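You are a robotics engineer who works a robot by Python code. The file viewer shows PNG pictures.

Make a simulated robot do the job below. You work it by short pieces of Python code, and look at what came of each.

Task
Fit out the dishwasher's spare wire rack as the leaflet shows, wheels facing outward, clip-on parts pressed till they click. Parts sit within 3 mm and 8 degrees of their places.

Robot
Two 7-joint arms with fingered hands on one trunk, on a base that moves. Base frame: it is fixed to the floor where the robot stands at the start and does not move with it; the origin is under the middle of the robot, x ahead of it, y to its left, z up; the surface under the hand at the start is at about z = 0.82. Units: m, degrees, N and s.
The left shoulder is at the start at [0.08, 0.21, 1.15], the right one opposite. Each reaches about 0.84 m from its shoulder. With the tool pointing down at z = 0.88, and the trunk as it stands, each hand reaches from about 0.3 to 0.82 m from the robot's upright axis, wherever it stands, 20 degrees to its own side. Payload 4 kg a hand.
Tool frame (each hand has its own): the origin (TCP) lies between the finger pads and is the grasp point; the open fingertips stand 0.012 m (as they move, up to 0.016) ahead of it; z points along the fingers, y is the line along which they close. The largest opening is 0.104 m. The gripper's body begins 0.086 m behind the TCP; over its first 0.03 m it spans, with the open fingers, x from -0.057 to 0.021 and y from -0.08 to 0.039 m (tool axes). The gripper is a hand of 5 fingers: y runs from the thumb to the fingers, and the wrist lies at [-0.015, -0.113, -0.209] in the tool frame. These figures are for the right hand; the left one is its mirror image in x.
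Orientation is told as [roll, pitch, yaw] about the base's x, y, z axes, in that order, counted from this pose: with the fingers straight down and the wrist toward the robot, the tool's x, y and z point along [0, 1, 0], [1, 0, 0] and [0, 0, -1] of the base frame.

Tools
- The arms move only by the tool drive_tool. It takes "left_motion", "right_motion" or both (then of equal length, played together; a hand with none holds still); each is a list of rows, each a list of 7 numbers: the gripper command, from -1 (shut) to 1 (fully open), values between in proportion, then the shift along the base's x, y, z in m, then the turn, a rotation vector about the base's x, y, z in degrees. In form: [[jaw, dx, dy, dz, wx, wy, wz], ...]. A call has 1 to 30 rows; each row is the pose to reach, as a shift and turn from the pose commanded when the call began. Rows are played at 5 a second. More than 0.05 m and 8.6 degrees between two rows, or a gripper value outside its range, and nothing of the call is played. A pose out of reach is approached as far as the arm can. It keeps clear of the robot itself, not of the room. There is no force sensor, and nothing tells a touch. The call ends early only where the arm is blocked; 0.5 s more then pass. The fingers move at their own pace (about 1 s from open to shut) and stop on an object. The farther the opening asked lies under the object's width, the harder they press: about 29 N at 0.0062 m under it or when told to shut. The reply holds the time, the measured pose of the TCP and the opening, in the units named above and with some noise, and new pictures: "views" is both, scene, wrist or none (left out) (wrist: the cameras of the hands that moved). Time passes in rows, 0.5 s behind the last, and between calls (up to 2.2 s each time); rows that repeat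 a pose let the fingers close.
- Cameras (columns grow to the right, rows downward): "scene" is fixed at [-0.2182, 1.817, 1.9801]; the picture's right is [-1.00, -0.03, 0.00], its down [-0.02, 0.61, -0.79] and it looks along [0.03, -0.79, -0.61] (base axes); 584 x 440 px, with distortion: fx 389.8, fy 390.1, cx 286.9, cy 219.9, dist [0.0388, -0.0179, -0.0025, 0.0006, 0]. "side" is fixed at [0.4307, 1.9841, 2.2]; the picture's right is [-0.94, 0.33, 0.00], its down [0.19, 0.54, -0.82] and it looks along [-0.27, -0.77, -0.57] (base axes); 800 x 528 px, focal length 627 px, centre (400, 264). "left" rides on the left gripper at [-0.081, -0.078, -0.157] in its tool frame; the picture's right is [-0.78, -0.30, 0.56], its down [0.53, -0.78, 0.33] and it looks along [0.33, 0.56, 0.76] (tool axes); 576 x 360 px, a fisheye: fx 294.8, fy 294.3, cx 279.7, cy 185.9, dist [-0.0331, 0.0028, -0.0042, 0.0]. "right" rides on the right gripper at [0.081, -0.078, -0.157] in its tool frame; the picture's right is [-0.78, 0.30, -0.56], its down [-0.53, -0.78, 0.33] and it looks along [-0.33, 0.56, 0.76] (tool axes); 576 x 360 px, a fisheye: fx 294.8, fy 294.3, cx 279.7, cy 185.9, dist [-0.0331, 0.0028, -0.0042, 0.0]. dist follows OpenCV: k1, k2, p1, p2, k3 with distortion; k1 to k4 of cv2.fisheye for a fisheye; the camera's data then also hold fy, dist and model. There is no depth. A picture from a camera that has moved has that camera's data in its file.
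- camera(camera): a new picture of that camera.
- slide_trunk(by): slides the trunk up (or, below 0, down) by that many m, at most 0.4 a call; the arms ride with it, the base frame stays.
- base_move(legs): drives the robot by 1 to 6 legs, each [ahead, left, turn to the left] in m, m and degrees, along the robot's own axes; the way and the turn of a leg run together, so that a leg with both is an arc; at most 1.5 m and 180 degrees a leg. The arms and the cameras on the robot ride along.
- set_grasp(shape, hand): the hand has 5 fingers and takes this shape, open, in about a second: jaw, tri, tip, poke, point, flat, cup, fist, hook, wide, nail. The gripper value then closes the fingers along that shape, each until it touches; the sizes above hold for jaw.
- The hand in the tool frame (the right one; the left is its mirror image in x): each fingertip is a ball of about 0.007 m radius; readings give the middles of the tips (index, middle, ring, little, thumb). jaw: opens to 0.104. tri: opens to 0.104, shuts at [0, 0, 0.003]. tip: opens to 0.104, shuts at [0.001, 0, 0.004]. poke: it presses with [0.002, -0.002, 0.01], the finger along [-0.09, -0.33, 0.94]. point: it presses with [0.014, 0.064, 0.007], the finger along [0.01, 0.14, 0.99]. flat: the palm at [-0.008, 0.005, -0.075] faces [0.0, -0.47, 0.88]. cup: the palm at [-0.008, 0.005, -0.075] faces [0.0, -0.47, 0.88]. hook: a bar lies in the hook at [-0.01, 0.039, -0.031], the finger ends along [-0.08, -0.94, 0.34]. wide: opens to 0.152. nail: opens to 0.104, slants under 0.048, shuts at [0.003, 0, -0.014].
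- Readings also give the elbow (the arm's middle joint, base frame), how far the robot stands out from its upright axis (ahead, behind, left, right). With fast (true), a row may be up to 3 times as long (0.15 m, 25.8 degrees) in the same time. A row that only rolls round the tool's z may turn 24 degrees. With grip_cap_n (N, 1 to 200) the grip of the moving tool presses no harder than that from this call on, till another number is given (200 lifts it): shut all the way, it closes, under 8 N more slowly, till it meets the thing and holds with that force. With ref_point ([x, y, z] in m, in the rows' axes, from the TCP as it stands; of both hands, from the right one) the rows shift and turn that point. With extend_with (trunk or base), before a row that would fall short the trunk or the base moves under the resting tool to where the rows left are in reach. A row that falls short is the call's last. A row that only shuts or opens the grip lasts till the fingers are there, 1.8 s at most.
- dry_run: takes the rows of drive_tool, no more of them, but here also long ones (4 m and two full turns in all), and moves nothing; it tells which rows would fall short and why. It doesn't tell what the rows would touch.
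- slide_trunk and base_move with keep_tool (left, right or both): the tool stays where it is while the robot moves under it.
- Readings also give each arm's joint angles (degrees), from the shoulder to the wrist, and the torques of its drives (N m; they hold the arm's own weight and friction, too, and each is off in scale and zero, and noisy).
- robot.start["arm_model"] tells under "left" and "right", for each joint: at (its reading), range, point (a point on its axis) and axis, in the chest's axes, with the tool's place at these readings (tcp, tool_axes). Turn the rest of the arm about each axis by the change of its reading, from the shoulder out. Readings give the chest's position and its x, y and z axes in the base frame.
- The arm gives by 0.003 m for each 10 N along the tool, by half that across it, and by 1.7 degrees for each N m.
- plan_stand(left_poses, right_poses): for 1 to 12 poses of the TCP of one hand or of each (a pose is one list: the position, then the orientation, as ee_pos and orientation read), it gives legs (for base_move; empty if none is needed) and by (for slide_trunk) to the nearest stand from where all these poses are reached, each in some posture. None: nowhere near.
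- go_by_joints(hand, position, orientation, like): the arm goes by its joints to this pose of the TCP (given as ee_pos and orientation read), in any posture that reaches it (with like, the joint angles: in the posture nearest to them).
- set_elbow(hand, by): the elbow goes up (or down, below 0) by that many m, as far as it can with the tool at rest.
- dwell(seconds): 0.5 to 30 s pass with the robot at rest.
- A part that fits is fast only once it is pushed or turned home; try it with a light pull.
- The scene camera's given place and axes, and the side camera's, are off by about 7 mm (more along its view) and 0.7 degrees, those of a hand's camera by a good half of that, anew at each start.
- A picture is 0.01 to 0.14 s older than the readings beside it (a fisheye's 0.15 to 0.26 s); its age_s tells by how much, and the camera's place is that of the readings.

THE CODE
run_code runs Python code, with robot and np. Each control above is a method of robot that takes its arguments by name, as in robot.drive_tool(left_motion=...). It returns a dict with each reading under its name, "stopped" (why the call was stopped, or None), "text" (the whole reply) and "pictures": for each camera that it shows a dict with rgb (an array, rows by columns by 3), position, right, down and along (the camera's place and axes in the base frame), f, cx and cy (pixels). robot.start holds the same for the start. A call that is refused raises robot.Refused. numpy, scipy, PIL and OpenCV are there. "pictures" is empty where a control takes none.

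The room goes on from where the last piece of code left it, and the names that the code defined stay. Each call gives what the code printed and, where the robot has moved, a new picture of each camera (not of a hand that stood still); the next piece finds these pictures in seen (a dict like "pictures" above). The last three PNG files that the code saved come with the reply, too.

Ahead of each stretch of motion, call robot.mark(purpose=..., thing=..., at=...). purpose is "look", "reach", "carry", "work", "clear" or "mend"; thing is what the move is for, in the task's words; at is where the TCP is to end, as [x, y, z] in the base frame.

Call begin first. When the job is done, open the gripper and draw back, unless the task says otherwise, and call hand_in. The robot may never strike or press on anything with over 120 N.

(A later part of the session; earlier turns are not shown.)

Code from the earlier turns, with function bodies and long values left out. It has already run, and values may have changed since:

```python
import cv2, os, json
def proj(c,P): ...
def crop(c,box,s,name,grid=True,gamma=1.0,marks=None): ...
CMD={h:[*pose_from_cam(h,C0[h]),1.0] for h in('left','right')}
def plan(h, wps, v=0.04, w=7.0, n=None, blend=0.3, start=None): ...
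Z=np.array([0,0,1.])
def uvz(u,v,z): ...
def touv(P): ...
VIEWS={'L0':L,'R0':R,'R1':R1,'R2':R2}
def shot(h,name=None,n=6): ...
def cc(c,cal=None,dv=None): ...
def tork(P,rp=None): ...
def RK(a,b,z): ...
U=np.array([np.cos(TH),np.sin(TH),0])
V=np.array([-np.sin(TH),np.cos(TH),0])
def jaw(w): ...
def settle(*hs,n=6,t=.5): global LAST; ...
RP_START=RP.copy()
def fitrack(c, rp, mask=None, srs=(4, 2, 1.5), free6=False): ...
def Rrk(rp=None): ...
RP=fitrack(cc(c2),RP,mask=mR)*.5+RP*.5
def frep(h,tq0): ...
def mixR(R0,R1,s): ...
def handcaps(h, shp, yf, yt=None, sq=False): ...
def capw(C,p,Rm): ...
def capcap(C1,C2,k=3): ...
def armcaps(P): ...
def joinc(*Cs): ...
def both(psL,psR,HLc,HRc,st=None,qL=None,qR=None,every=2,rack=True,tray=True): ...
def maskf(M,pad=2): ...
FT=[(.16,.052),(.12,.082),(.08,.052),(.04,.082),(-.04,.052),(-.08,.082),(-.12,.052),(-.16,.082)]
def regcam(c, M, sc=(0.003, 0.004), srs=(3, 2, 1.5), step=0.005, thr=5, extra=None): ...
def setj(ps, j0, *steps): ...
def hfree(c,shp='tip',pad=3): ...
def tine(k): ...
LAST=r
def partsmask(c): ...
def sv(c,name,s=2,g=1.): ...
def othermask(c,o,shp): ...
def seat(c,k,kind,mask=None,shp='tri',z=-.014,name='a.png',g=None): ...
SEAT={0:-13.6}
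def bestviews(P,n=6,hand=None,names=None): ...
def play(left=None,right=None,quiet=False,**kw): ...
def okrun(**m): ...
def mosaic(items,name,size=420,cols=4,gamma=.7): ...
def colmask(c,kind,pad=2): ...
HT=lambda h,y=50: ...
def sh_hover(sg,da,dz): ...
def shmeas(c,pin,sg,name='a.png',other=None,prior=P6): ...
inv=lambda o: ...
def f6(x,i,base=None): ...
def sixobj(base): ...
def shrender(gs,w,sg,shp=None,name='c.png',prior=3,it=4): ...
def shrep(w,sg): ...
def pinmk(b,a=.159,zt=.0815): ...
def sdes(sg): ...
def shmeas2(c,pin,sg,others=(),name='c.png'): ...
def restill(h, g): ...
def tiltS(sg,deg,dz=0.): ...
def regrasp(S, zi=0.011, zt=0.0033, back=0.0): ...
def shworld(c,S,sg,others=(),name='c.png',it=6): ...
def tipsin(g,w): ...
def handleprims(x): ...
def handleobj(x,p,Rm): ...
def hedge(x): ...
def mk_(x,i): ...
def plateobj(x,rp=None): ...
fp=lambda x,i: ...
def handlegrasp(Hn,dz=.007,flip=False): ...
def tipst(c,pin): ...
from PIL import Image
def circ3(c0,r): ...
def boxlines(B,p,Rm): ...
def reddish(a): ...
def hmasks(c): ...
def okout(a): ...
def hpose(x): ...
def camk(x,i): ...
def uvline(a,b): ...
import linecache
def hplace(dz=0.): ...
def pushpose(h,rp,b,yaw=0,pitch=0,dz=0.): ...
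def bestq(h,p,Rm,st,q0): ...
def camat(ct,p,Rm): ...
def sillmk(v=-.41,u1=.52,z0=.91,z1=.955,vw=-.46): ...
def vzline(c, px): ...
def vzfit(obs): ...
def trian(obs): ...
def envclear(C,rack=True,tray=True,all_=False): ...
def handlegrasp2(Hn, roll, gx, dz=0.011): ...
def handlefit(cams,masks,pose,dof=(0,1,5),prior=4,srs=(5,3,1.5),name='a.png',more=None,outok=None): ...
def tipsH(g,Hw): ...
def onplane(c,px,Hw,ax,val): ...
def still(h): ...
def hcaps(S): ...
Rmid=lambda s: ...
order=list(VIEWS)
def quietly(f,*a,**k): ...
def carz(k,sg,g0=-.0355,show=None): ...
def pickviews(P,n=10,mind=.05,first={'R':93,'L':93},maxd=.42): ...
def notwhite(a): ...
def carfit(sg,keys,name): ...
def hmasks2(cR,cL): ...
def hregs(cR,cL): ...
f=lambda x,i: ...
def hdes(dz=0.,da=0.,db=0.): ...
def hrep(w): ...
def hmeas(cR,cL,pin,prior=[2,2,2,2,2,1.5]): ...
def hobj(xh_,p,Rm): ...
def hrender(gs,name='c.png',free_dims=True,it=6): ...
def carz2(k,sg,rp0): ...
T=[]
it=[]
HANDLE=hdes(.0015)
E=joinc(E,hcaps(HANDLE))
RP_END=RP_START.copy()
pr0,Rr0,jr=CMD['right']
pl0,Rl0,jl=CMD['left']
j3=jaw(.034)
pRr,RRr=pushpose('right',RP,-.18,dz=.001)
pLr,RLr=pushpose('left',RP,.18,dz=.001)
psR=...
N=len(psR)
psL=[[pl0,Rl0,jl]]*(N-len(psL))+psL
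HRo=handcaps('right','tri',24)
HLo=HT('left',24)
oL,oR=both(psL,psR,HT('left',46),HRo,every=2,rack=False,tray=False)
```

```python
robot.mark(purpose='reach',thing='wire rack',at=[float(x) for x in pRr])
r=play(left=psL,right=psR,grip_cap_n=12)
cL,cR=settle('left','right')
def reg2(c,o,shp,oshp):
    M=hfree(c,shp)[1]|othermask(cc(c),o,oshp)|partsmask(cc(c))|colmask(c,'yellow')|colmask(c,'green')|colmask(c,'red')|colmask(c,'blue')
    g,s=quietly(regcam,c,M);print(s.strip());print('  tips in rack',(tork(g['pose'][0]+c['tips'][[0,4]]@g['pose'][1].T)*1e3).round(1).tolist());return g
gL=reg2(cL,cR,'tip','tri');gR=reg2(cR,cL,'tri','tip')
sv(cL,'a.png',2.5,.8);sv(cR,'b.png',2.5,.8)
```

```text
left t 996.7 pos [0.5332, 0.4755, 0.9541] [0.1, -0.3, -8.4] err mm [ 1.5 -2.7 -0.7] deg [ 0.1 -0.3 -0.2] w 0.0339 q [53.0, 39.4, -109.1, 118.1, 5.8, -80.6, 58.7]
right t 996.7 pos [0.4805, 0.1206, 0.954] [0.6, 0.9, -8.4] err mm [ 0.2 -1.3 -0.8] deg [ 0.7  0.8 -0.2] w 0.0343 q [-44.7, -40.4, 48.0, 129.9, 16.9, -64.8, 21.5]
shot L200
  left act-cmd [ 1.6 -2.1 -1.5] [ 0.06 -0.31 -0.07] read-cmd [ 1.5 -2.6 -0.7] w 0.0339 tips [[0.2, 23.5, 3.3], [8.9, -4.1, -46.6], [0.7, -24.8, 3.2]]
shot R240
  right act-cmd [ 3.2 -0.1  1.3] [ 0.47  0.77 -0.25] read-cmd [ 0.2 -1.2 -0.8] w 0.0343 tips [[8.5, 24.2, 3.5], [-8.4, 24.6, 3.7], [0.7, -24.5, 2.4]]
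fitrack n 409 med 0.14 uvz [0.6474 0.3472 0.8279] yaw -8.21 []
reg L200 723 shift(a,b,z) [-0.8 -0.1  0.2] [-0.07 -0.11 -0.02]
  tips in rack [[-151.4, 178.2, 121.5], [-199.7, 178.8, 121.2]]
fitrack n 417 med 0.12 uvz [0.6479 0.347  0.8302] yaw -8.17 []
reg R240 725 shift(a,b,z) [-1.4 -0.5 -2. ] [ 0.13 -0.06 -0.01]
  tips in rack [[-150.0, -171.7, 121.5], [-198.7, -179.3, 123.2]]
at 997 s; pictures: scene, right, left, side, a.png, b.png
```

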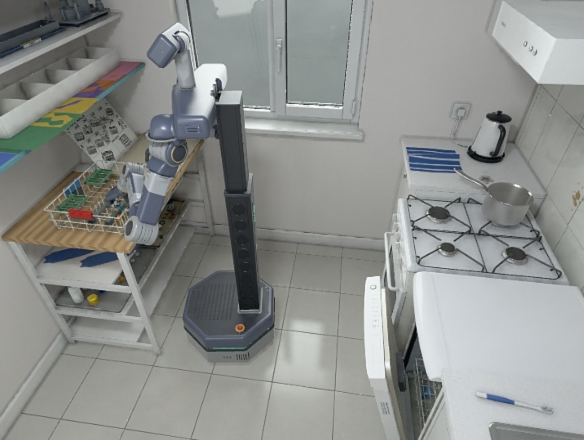

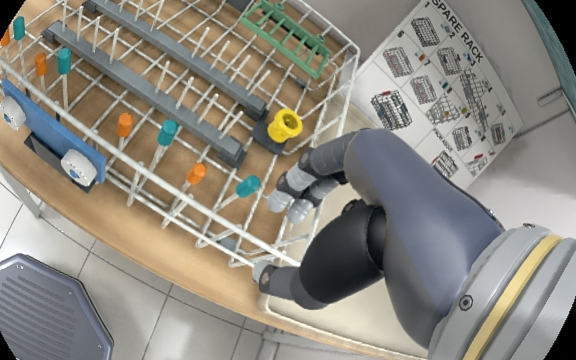

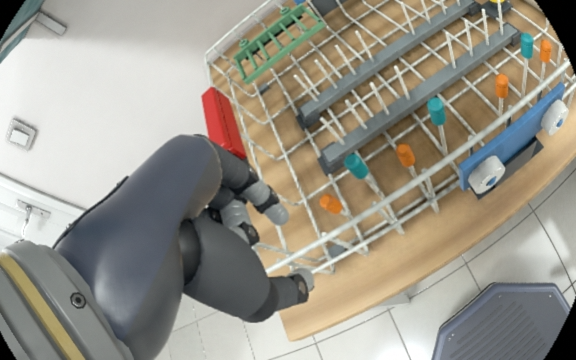

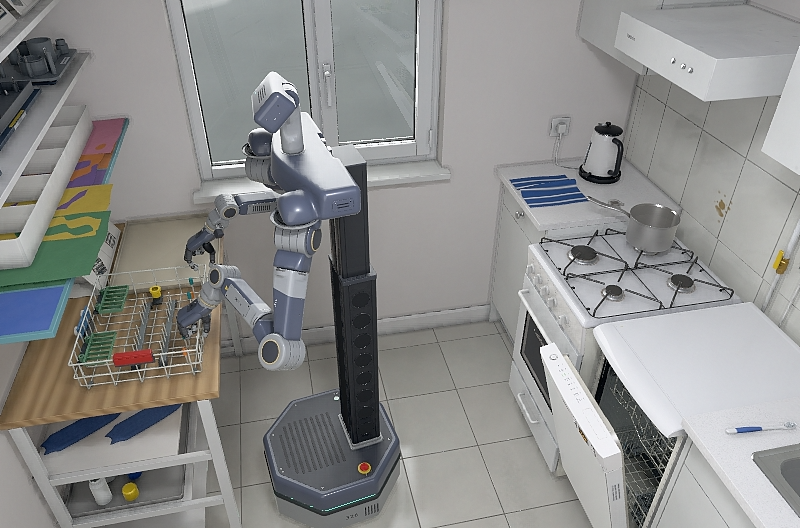

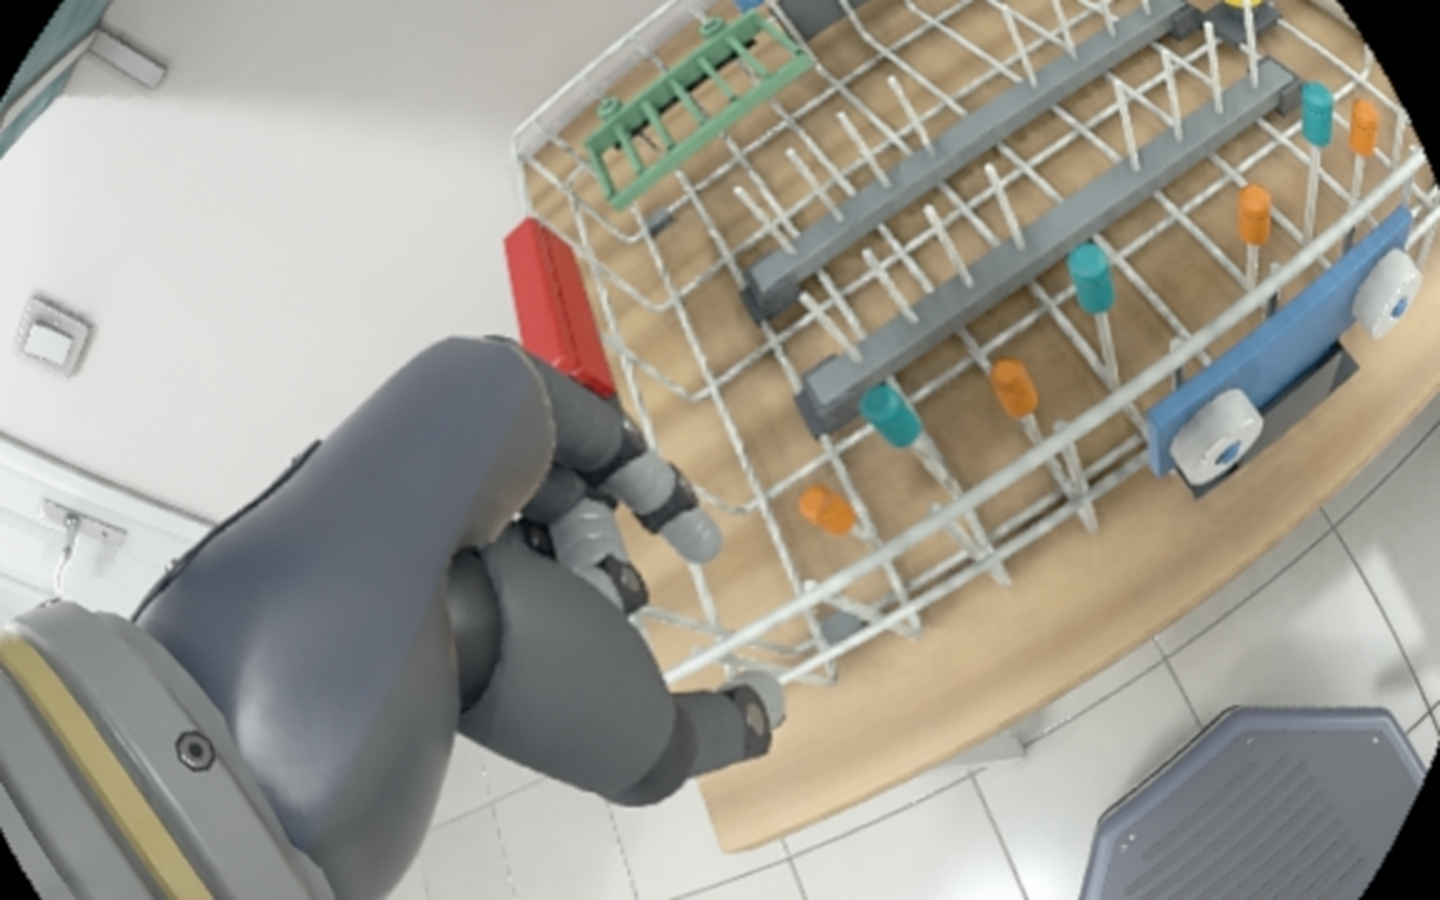

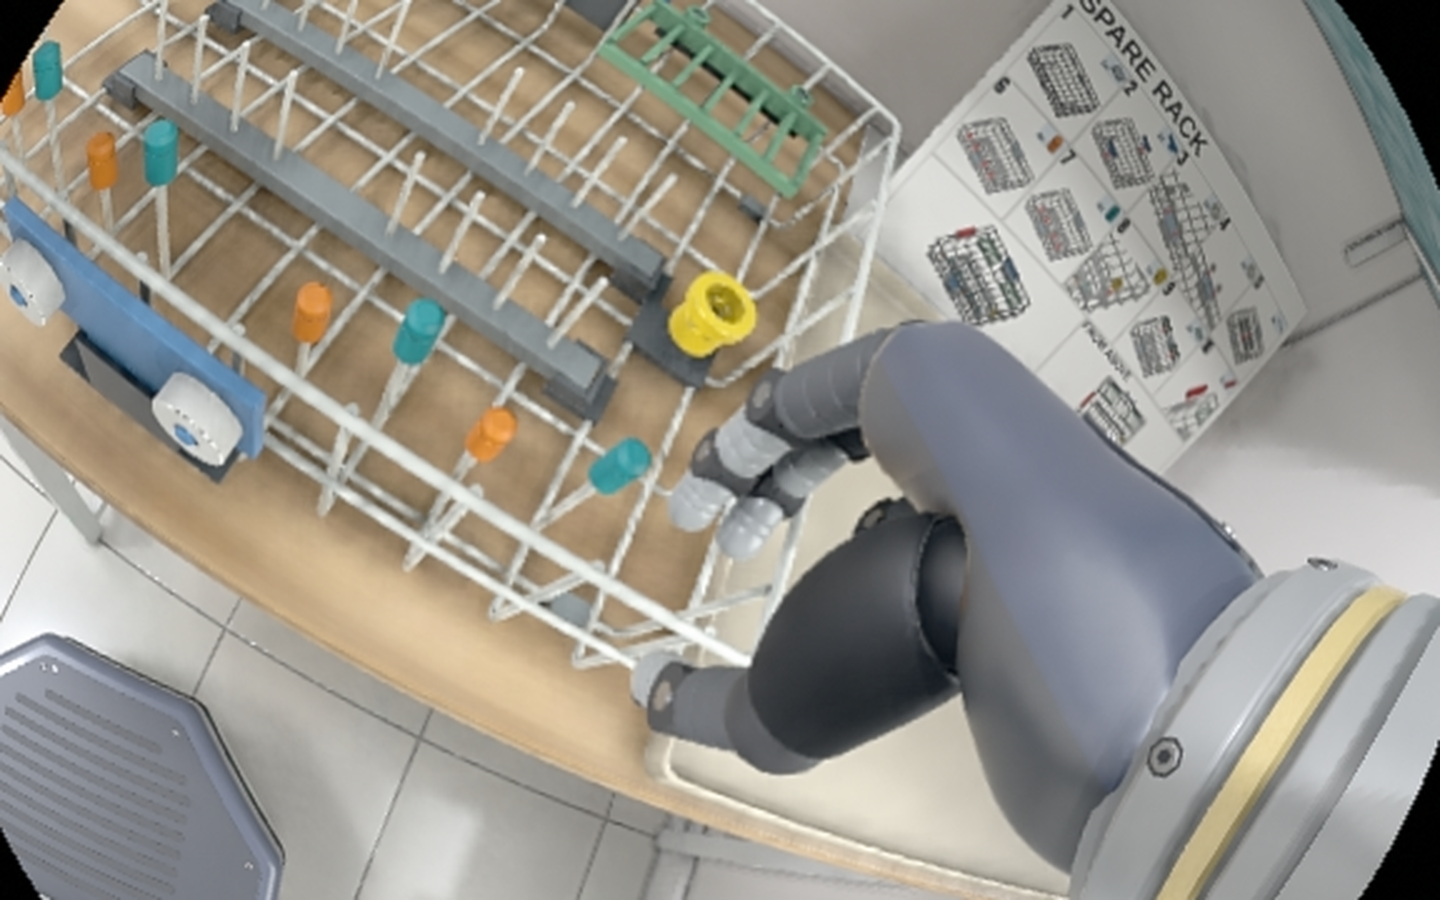

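```python
for k in range(8):
    kind='orange' if FT[k][1]<.06 else 'teal';o=[]
    for c,g,shp in((cL,gL,'tip'),(cR,gR,'tri')):
        q=proj(g,RK(*tine(k)))
        if 25<q[0]<550 and 15<q[1]<345:
            try: s,_=quietly(seat,c,k,kind,mask=hfree(c,shp)[0],shp=shp,g=g,name='x.png');o.append((c['name'],round(float((s[0]-RK(*tine(k)))[2]*1e3),2)))
            except Exception as e: o.append(repr(e)[:40])
    print(k,FT[k],kind,o)
w=handlefit([gL],[hfree(cL,'tip')[0]],HANDLE,dof=(0,2,4),prior=[3,2,1.5],srs=(4,2,1.5));hrep(w)
cD=shot('side');crop(cD,(95,335,175,385),14,'b.png',gamma=.8);
```

```text
0 (0.16, 0.052) orange [('L200', -13.47)]
1 (0.12, 0.082) teal [('L200', -13.57)]
2 (0.08, 0.052) orange [('L200', -13.58), ('R240', -13.71)]
3 (0.04, 0.082) teal [('L200', -13.9), ('R240', -13.73)]
4 (-0.04, 0.052) orange [('L200', -13.51), ('R240', -13.56)]
5 (-0.08, 0.082) teal [('L200', -13.86), ('R240', -13.43)]
6 (-0.12, 0.052) orange [('L200', -13.39), ('R240', -13.5)]
7 (-0.16, 0.082) teal [('R240', -13.6)]
fit n [209] med 0.13 d mm [-0.3  0.  -1.1] deg [0.  0.1 0. ] sd [0.42 0.1  2.85]
  near end [-0.31 -0.    0.45] far end [-0.31 -0.    0.2 ] rot(a,b,z) [0.   0.14 0.  ]
shot D7
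at 997 s; pictures: x.png, a.png, b.png
```

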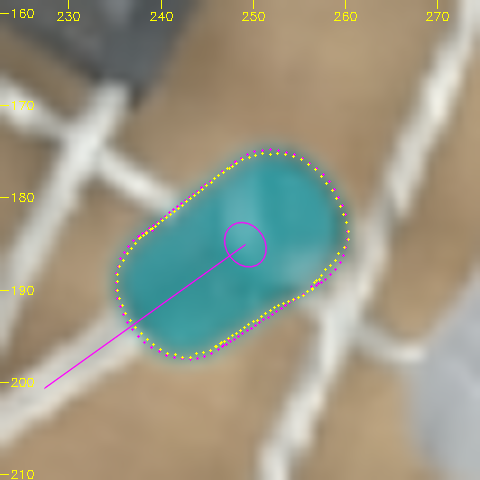

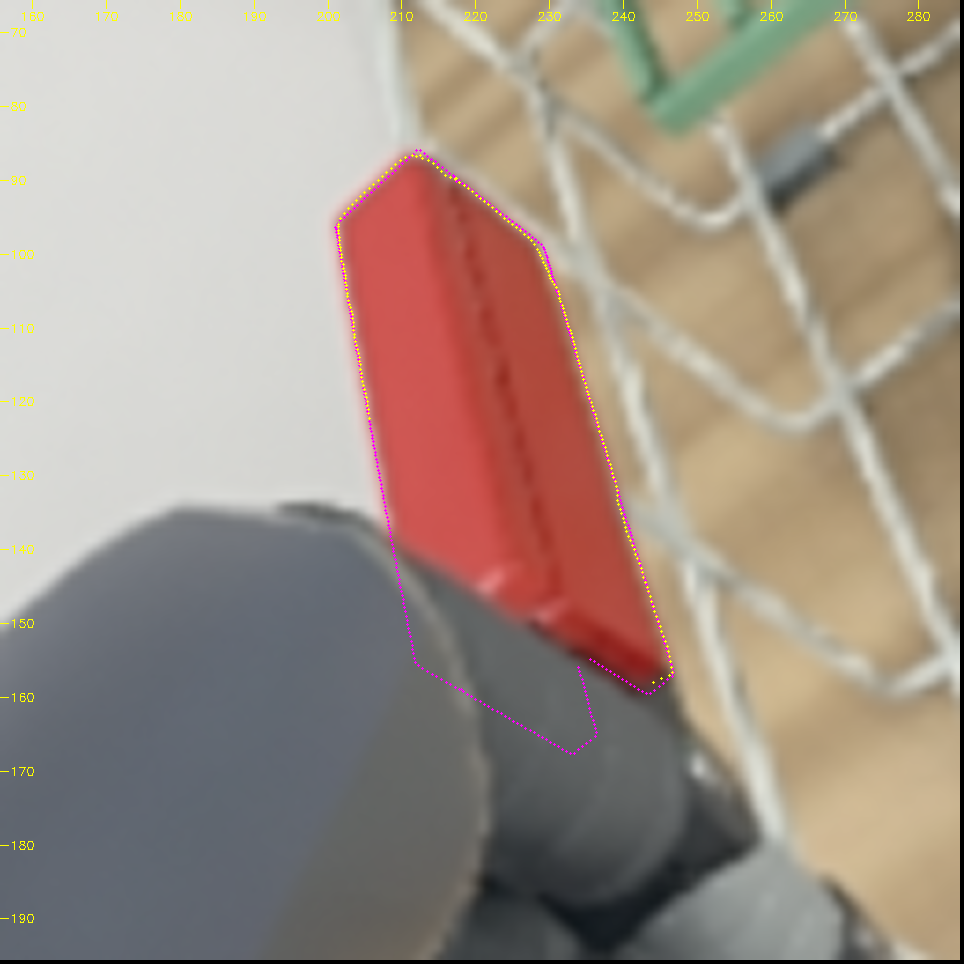

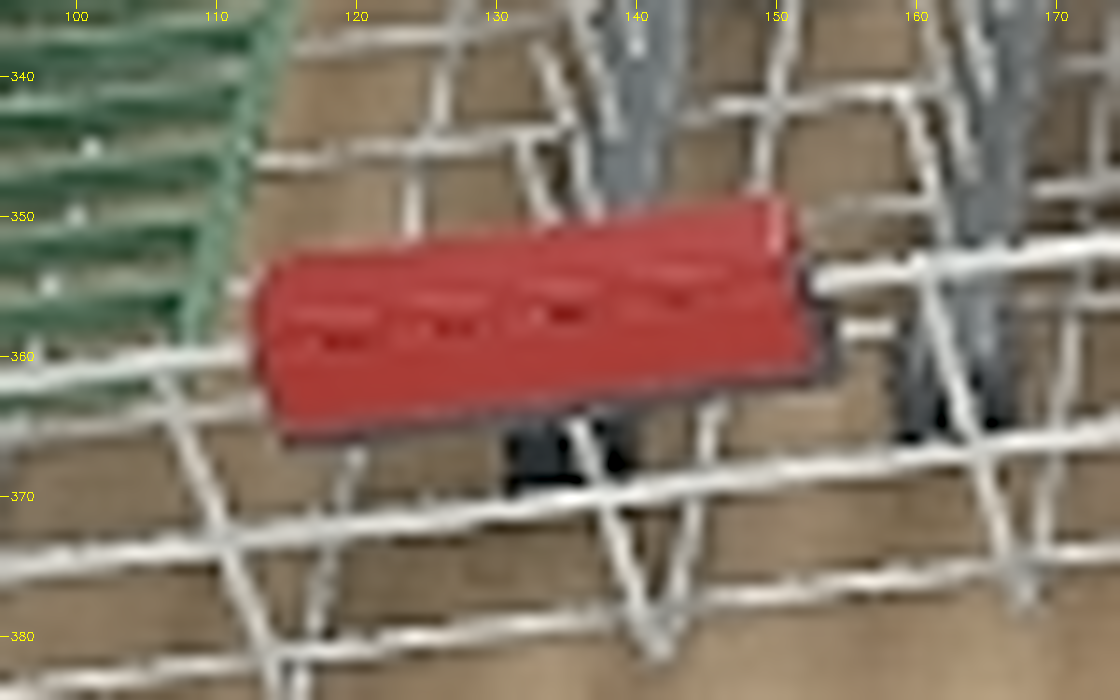

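```python
RP[:2]+=(np.array(uvz(.6476,.3471,0))[:2]-RP[:2])*0
pl=CMD['left'][0]+Rrk()@[-.0004,0,-.0195];pr=CMD['right'][0]+Rrk()@[-.0016,0,-.0205]
psL=plan('left',[(pl,None,j3)],n=4);psR=plan('right',[(pr,None,j3)],n=4)
tqL,tqR=cL['tq'],cR['tq']
play(left=psL,right=psR,quiet=True);frep('left',tqL);frep('right',tqR)
play(left=[[pl,CMD['left'][1],-1]],right=[[pr,CMD['right'][1],-1]],grip_cap_n=10)
cL,cR=settle('left','right');frep('left',tqL);frep('right',tqR)
gL=reg2(cL,cR,'tip','tri');gR=reg2(cR,cL,'tri','tip')
def rackmove(s,pose):
    rp=RP.copy();rp[:4]=RP[:4]*(1-s)+RP_END[:4]*s;dR=Rrk(rp)@Rrk().T;return [rp[:3]+dR@(pose[0]-RP[:3]),dR@pose[1],-1]
N=14;tt=np.arange(1,N+1.);e=4.;tot=N-e;ss=np.where(tt<e,tt**2/(2*e),np.where(tt>N-e,tot-(N-tt)**2/(2*e),tt-e/2))/tot
psL=[rackmove(s,CMD['left']) for s in ss];psR=[rackmove(s,CMD['right']) for s in ss]
oL,oR=both(psL,psR,HT('left',10),handcaps('right','tri',10),every=6,rack=False,tray=False);print(okrun(left=psL,right=psR),touv(psL[-1][0]),touv(psR[-1][0]),touv(RP_END[:3]))
```

```text
F(a,b,z) [ 0.6 -0.  -1.1] err [ 1.3 -1.2  0.6] w 0.0339
  F(a,b,z) [ 1.  -0.1 -2.3] err [ 1.5 -0.5 -3. ] w 0.0343
left t 1001.0 pos [0.5329, 0.4767, 0.9361] [0.1, -0.2, -8.3] err mm [ 1.6 -1.5  0.8] deg [ 0.1 -0.2 -0.1] w 0.0024 q [54.8, 38.8, -112.6, 115.9, 3.7, -77.4, 59.9]
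right t 1001.0 pos [0.4792, 0.121, 0.9308] [0.6, 0.9, -8.4] err mm [ 0.5 -1.1 -3.5] deg [ 0.7  0.8 -0.2] w 0.0 q [-42.6, -41.3, 43.4, 126.7, 14.5, -59.6, 22.3]
shot L201
  left act-cmd [ 1.7 -0.7  1.2] [ 0.12 -0.35 -0.1 ] read-cmd [ 1.5 -1.6  0.8] w 0.0019 tips [[-1.4, 7.2, 3.7], [9.0, -0.7, -57.9], [0.8, -7.9, 2.9]]
shot R241
  right act-cmd [ 1.7 -1.5 -2.9] [ 0.43  0.79 -0.33] read-cmd [ 0.5 -1.3 -3.2] w 0.0 tips [[10.0, 5.3, 5.4], [-9.4, 5.0, 3.6], [-0.1, -6.8, 1.8]]
  F(a,b,z) [ 0.5  0.2 -0.9] err [ 1.7 -1.4  0.8] w 0.0019
  F(a,b,z) [ 1.9  1.4 -8.9] err [ 0.7 -1.2 -3.2] w 0.0
fitrack n 368 med 0.12 uvz [0.6467 0.349  0.8297] yaw -8.28 []
reg L201 667 shift(a,b,z) [-0.2 -2.1 -1.2] [-0.11 -0.02  0.04]
  tips in rack [[-167.6, 176.1, 102.8], [-182.7, 178.3, 103.5]]
fitrack n 326 med 0.14 uvz [0.6469 0.3456 0.8286] yaw -8.23 []
reg R241 601 shift(a,b,z) [-0.3  0.7 -0.3] [ 0.19 -0.02  0.05]
  tips in rack [[-170.7, -170.5, 96.9], [-182.8, -180.6, 100.6]]
0 L [  55.   38. -112.  115.    4.  -77.   59.] 32 (124, 'table') R [-38. -38.  42. 127.  14. -60.  18.] 20 (123, 'table') ('cam', 'cam', 150.0)
6 L [ 42.  31. -88. 103.   6. -76.  45.] 39 (124, 'table') R [-38. -13.  53. 116.  12. -71.  -2.] 31 (123, 'table') ('cam', 'cam', 150.0)
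12 L [ 27.  35. -71.  90.  10. -72.  41.] 43 (124, 'table') R [-31.  12.  57. 103.   2. -75. -20.] 40 (123, 'table') ('cam', 'cam', 150.0)
13 L [ 26.  35. -70.  89.  10. -72.  41.] 43 (124, 'table') R [-30.  12.  56. 103.   2. -75. -21.] 40 (123, 'table') ('cam', 'cam', 150.0)
True [0.61424624 0.53507578 0.9353    ] [0.61303645 0.17507582 0.9343    ] [0.79064134 0.35507099 0.8288    ]
at 1001 s; pictures: scene, right, left, side
```

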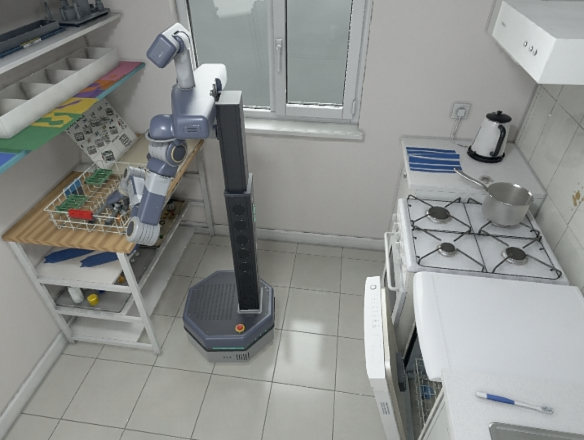

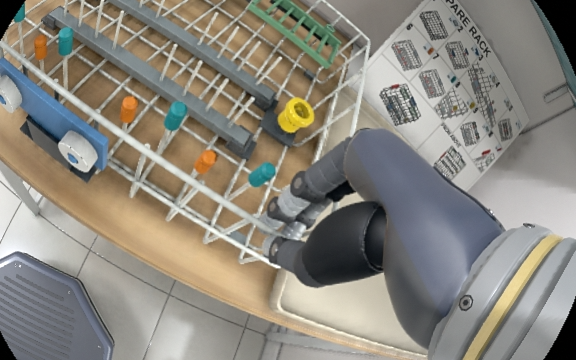

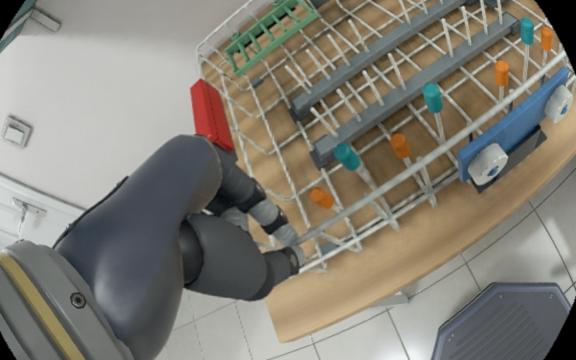

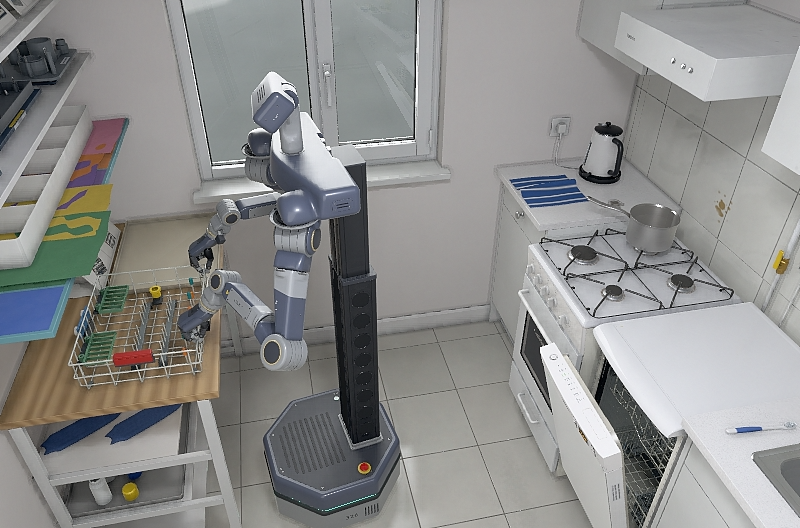

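```python
psL=[[x[0]-Z*.001,x[1],-1] for x in psL];psR=[[x[0]-Z*.0015,x[1],-1] for x in psR]
robot.mark(purpose='carry',thing='wire rack',at=[float(x) for x in psR[-1][0]])
play(left=psL,right=psR)
cL,cR=settle('left','right')
RP_MID=RP.copy();RP[:]=RP_END
out=[]
for c,shp in((cL,'tip'),(cR,'tri')):
    M=hfree(c,shp)[1]|colmask(c,'yellow')|colmask(c,'green')|colmask(c,'red')|colmask(c,'blue');out.append(fitrack(cc(c),RP,mask=maskf(M),srs=(6,3,1.5),free6=True))
print('start',touv(RP_START[:3]).round(4),np.degrees(RP_START[3]).round(2))
```

```text
left t 1004.6 pos [0.6675, 0.4612, 0.9317] [-0.1, 0.4, -6.3] err mm [-1.  -4.3 -2.6] deg [-0.1  0.4 -0.1] w 0.0004 q [29.8, 46.0, -84.9, 89.4, 17.5, -69.3, 52.7]
right t 1004.6 pos [0.6269, 0.1051, 0.9318] [0.4, 1.0, -6.7] err mm [-1.5 -2.7 -1. ] deg [ 0.5  0.9 -0.5] w 0.0 q [-96.5, -24.4, 99.5, 102.6, 18.1, -69.9, 12.0]
shot L202
  left act-cmd [-1.4 -3.2 -3.5] [0.03 0.33 0.04] read-cmd [-0.8 -4.3 -2.6] w 0.0003 tips [[-2.4, -0.1, 1.8], [8.2, -2.5, -59.3], [0.1, -6.4, 2.2]]
shot R242
  right act-cmd [-0.9 -2.8 -0.1] [ 0.44  0.9  -0.6 ] read-cmd [-1.3 -2.8 -1.1] w 0.0 tips [[9.6, 0.8, 2.7], [-9.0, 1.8, 2.6], [-0.1, -6.8, 1.8]]
fitrack n 296 med 0.09 uvz [0.783  0.3526 0.8315] yaw -6.06 [0.2  1.45]
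fitrack n 314 med 0.11 uvz [0.7829 0.3502 0.8332] yaw -6.15 [0.09 1.32]
start [0.8076 0.3551 0.8287] -6.21
at 1005 s; pictures: scene, right, left, side
```

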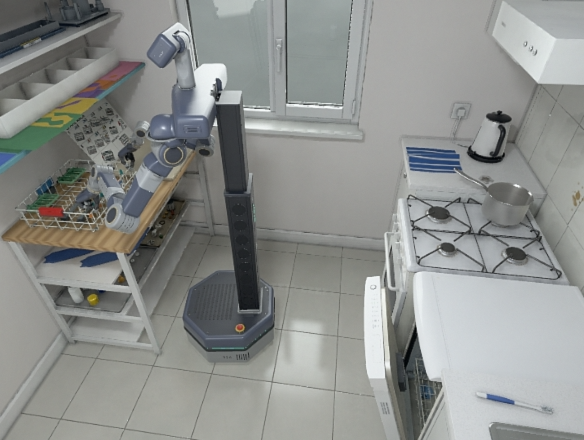

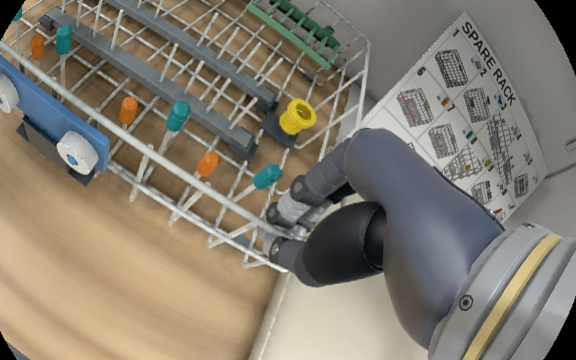

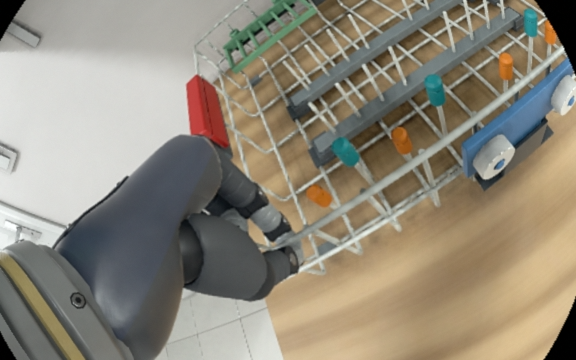

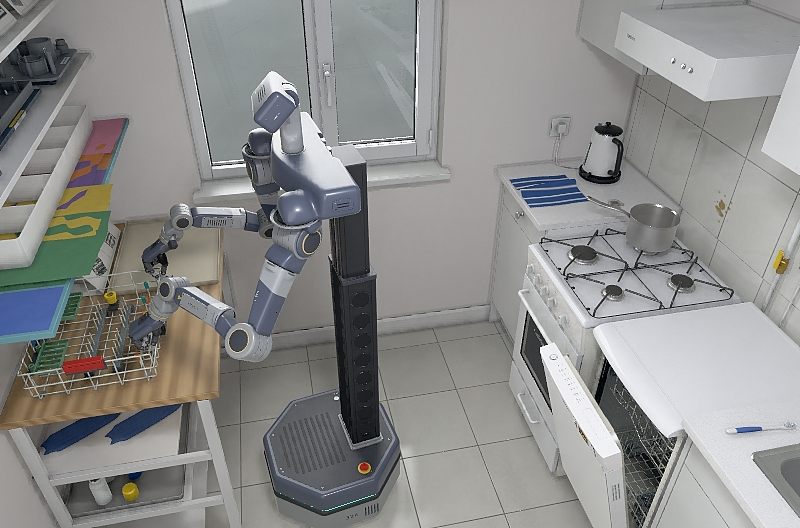

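```python
psL=plan('left',[(CMD['left'][0]+U*.009+V*.002-Z*.009,None,-1)],n=5);psR=plan('right',[(CMD['right'][0]+U*.009+V*.002-Z*.009,None,-1)],n=5)
play(left=psL,right=psR)
cL,cR=still('left'),still('right')
for c,shp in((cL,'tip'),(cR,'tri')):
    M=hfree(c,shp)[1]|colmask(c,'yellow')|colmask(c,'green')|colmask(c,'red')|colmask(c,'blue');rp_=fitrack(cc(c),RP,mask=maskf(M),srs=(6,3,1.5),free6=True)
    print('  tips in rack',(tork(c['pose'][0]+c['tips'][[0,4]]@c['pose'][1].T,rp_)*1e3).round(1).tolist())
```

```text
left t 1006.6 pos [0.677, 0.4635, 0.9236] [0.1, 0.3, -6.0] err mm [-0.7 -3.  -1.7] deg [0.1 0.3 0.2] w 0.0003 q [28.8, 46.8, -85.0, 86.3, 18.1, -66.9, 52.8]
right t 1006.6 pos [0.6382, 0.1076, 0.9234] [0.5, 1.0, -6.7] err mm [ 0.7 -1.2 -0.4] deg [ 0.6  0.9 -0.5] w 0.0 q [-99.6, -25.3, 100.6, 99.6, 18.0, -67.8, 13.4]
shot L203
shot R243
fitrack n 360 med 0.12 uvz [0.7962 0.3549 0.8284] yaw -6.24 [ 0.08 -0.02]
  tips in rack [[-172.6, 175.8, 92.6], [-178.6, 180.2, 93.1]]
fitrack n 375 med 0.12 uvz [0.7966 0.3537 0.8295] yaw -6.25 [-0.13  0.06]
  tips in rack [[-173.1, -168.8, 91.7], [-179.5, -177.1, 93.2]]
at 1007 s; pictures: scene, right, left, side
```

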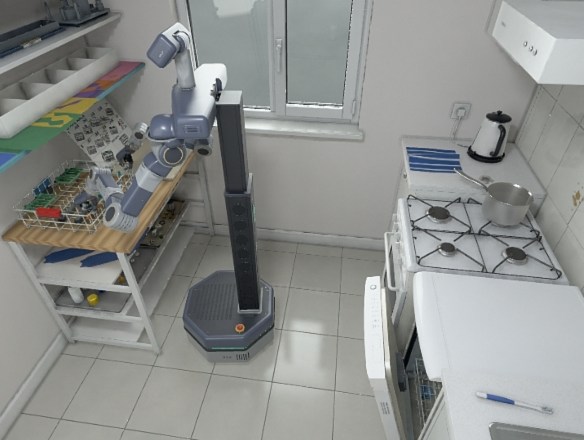

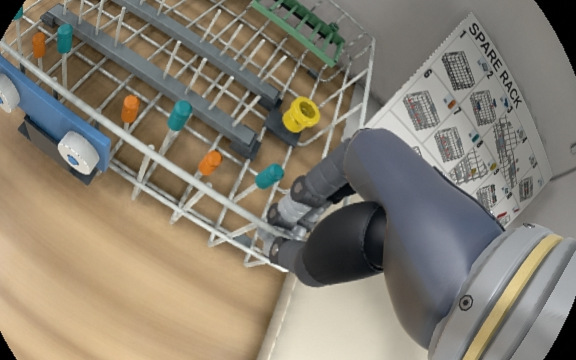

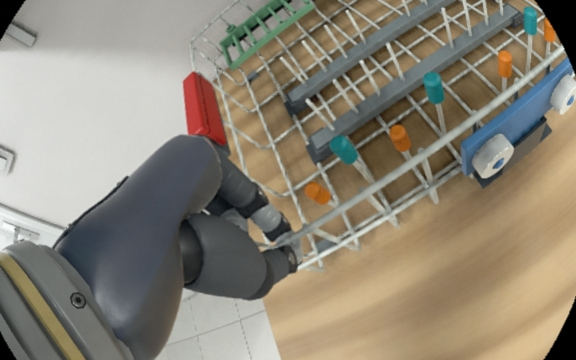

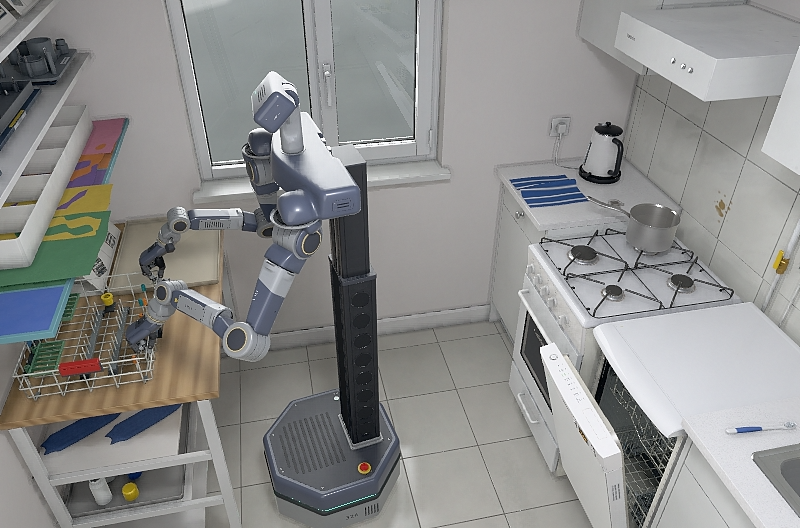

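```python
RP[:2]=uvz(.7964,.3543,0)[:2];RP[3]=np.radians(-6.245)
pl0,Rl0,_=CMD['left'];pr0,Rr0,_=CMD['right'];j3=jaw(.032);j6=jaw(.07)
pLe,pRe=uvz(.52,.58,1.01),uvz(.52,.16,1.01)
robot.mark(purpose='clear',thing='wire rack',at=[float(x) for x in pRe])
play(left=[[pl0,Rl0,j3]]*2,right=[[pr0,Rr0,j3]]*2,grip_cap_n=200)
psL=plan('left',[(pl0+Z*.045,None,j3,.018),(pLe,None,j3)],v=.03,blend=.4);psR=plan('right',[(pr0+Z*.045,None,j3,.018),(pRe,None,j3)],v=.03,blend=.4)
N=max(len(psL),len(psR));psL=setj(psL+[psL[-1]]*(N-len(psL)),j3,(5,j6));psR=setj(psR+[psR[-1]]*(N-len(psR)),j3,(5,j6))
print([round(x[0][2],3) for x in psR],LAST['left_grip_width'],LAST['right_grip_width'])
if min(LAST['left_grip_width'],LAST['right_grip_width'])>.026 and okrun(left=psL,right=psR):
    play(left=psL,right=psR)
    cL,cR=settle('left','right',n=10)
    sv(cL,'a.png',2.5,.8);sv(cR,'b.png',2.5,.8)
```

```text
left t 1009.1 pos [0.6801, 0.4627, 0.9245] [0.1, 0.2, -6.0] err mm [ 2.4 -3.8 -0.8] deg [0.1 0.2 0.2] w 0.0327 q [28.7, 46.9, -84.9, 86.3, 18.1, -67.0, 52.8]
right t 1009.1 pos [0.6377, 0.1075, 0.922] [0.4, 1.0, -6.6] err mm [ 0.2 -1.3 -1.8] deg [ 0.5  0.9 -0.4] w 0.0325 q [-99.6, -25.3, 100.4, 99.4, 17.9, -67.7, 13.4]
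[np.float64(0.928), np.float64(0.94), np.float64(0.956), np.float64(0.969), np.float64(0.98), np.float64(0.99), np.float64(1.0), np.float64(1.008), np.float64(1.01)] 0.0327 0.0325
left t 1011.4 pos [0.5813, 0.5166, 1.011] [0.0, 0.2, -6.3] err mm [ 1.6 -3.8  1. ] deg [ 0.   0.2 -0.1] w 0.0687 q [49.9, 47.0, -91.0, 118.1, 21.0, -84.8, 50.6]
right t 1011.4 pos [0.5365, 0.1025, 1.0068] [0.4, 0.9, -6.6] err mm [ 2.2 -0.3 -3.2] deg [ 0.5  0.8 -0.4] w 0.0683 q [-70.8, -26.5, 85.3, 126.6, 24.7, -84.7, 9.9]
shot L204
  left act-cmd [ 1.5 -2.6  0.3] [ 0.13  0.03 -0.  ] read-cmd [ 1.7 -3.7  1.1] w 0.0687 tips [[0.0, 42.4, 4.2], [7.9, -4.7, -47.2], [0.2, -42.8, 2.8]]
shot R244
  right act-cmd [ 3.9  0.1 -1.9] [ 0.43  0.94 -0.52] read-cmd [ 2.1 -0.5 -3.1] w 0.0683 tips [[9.0, 41.7, 4.2], [-8.9, 42.0, 4.2], [0.2, -43.6, 2.4]]
at 1012 s; pictures: scene, right, left, side, a.png, b.png
```

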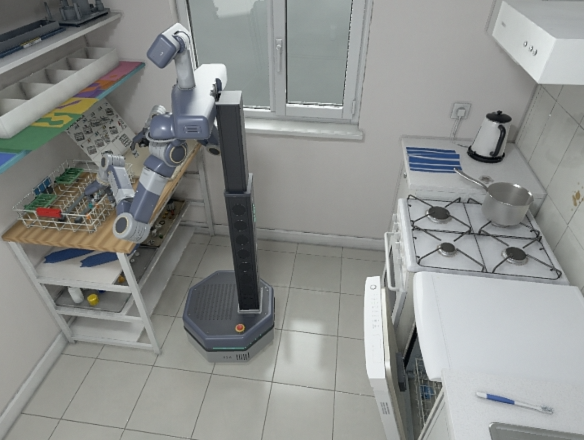

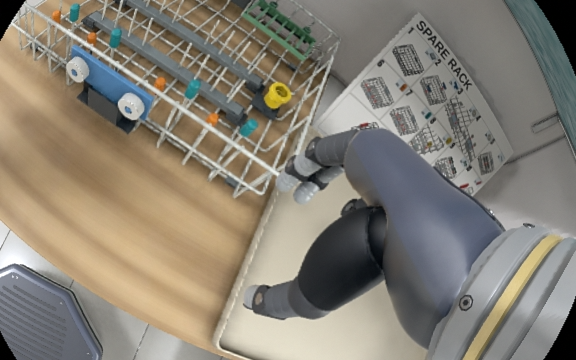

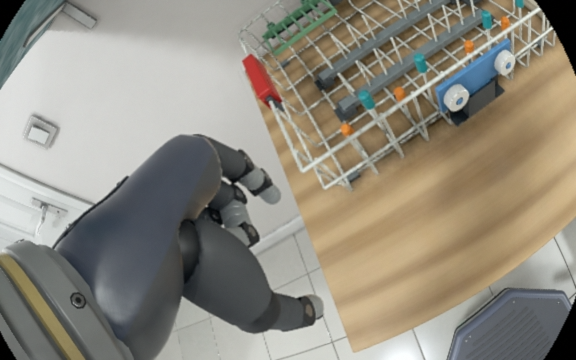

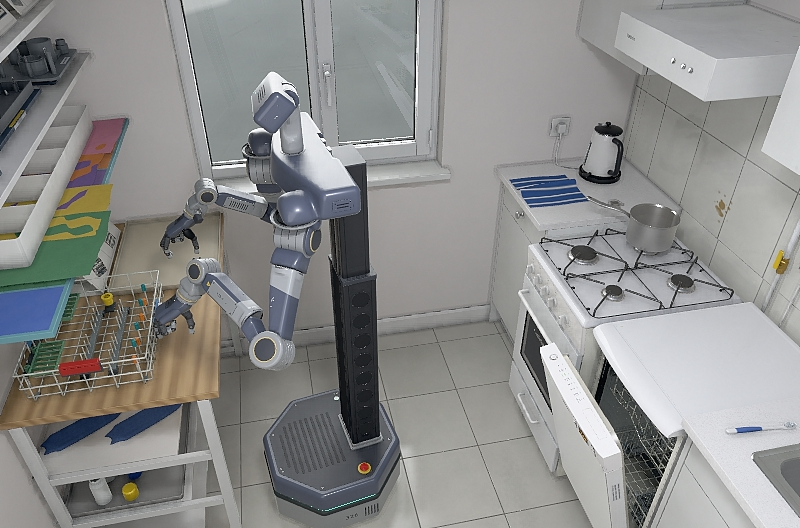

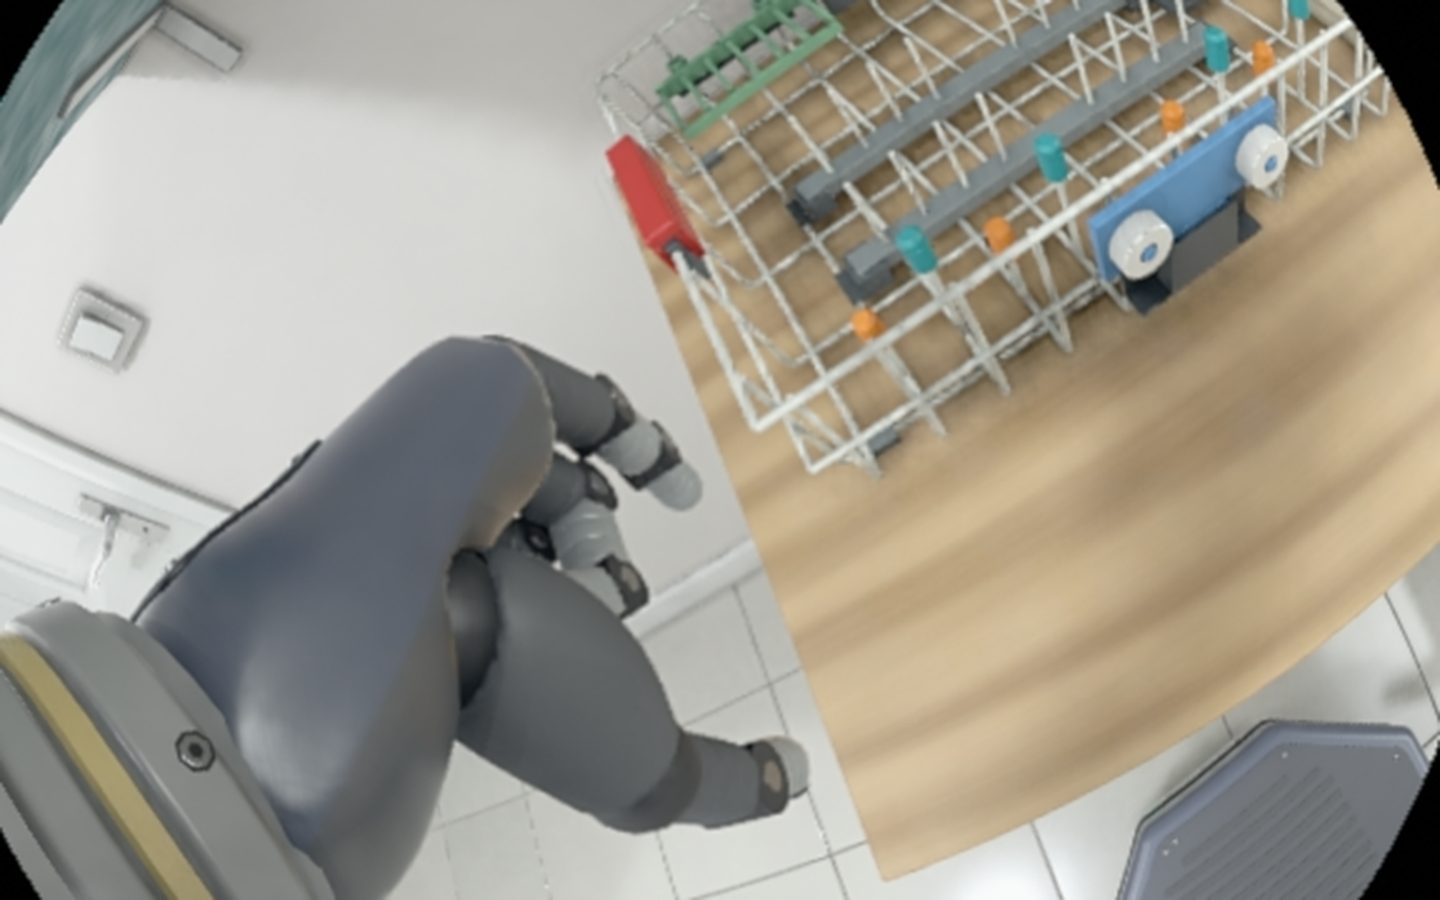

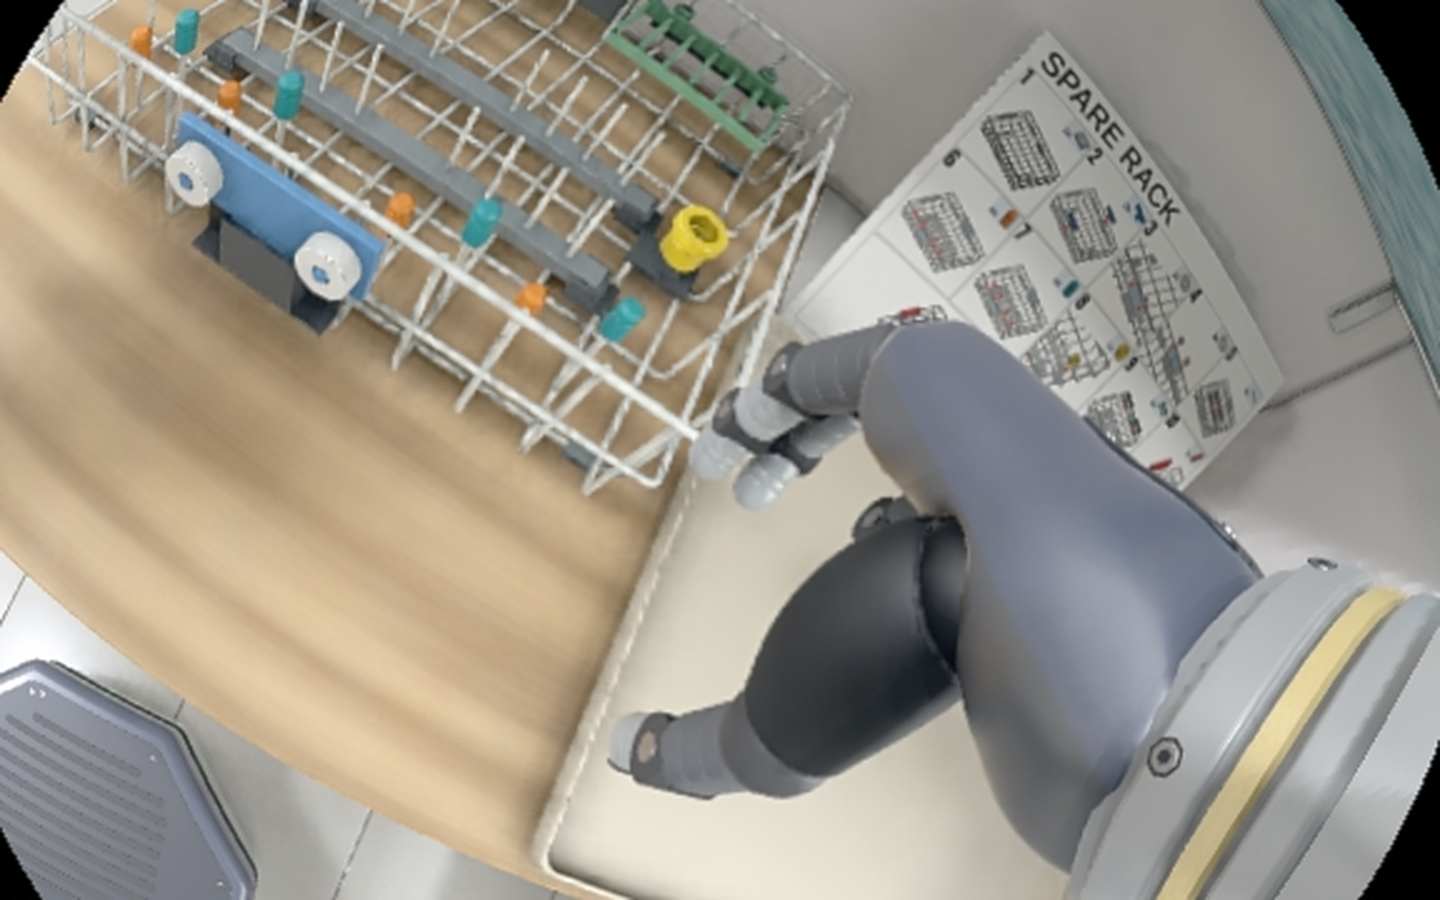

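```python
from PIL import Image
import numpy as np
outs=[]
for c in ["side","left","right"]:
    r=robot.camera(camera=c)
    p=r["pictures"][c]
    im=Image.fromarray(np.asarray(p["rgb"]).astype(np.uint8))
    im=im.resize((im.width*2,im.height*2),Image.LANCZOS)
    im.save(f"final_{c}.png")
print(r["text"][:1500])
```

```text
taken
at 1012 s; pictures: final_side.png, final_left.png, final_right.png
```

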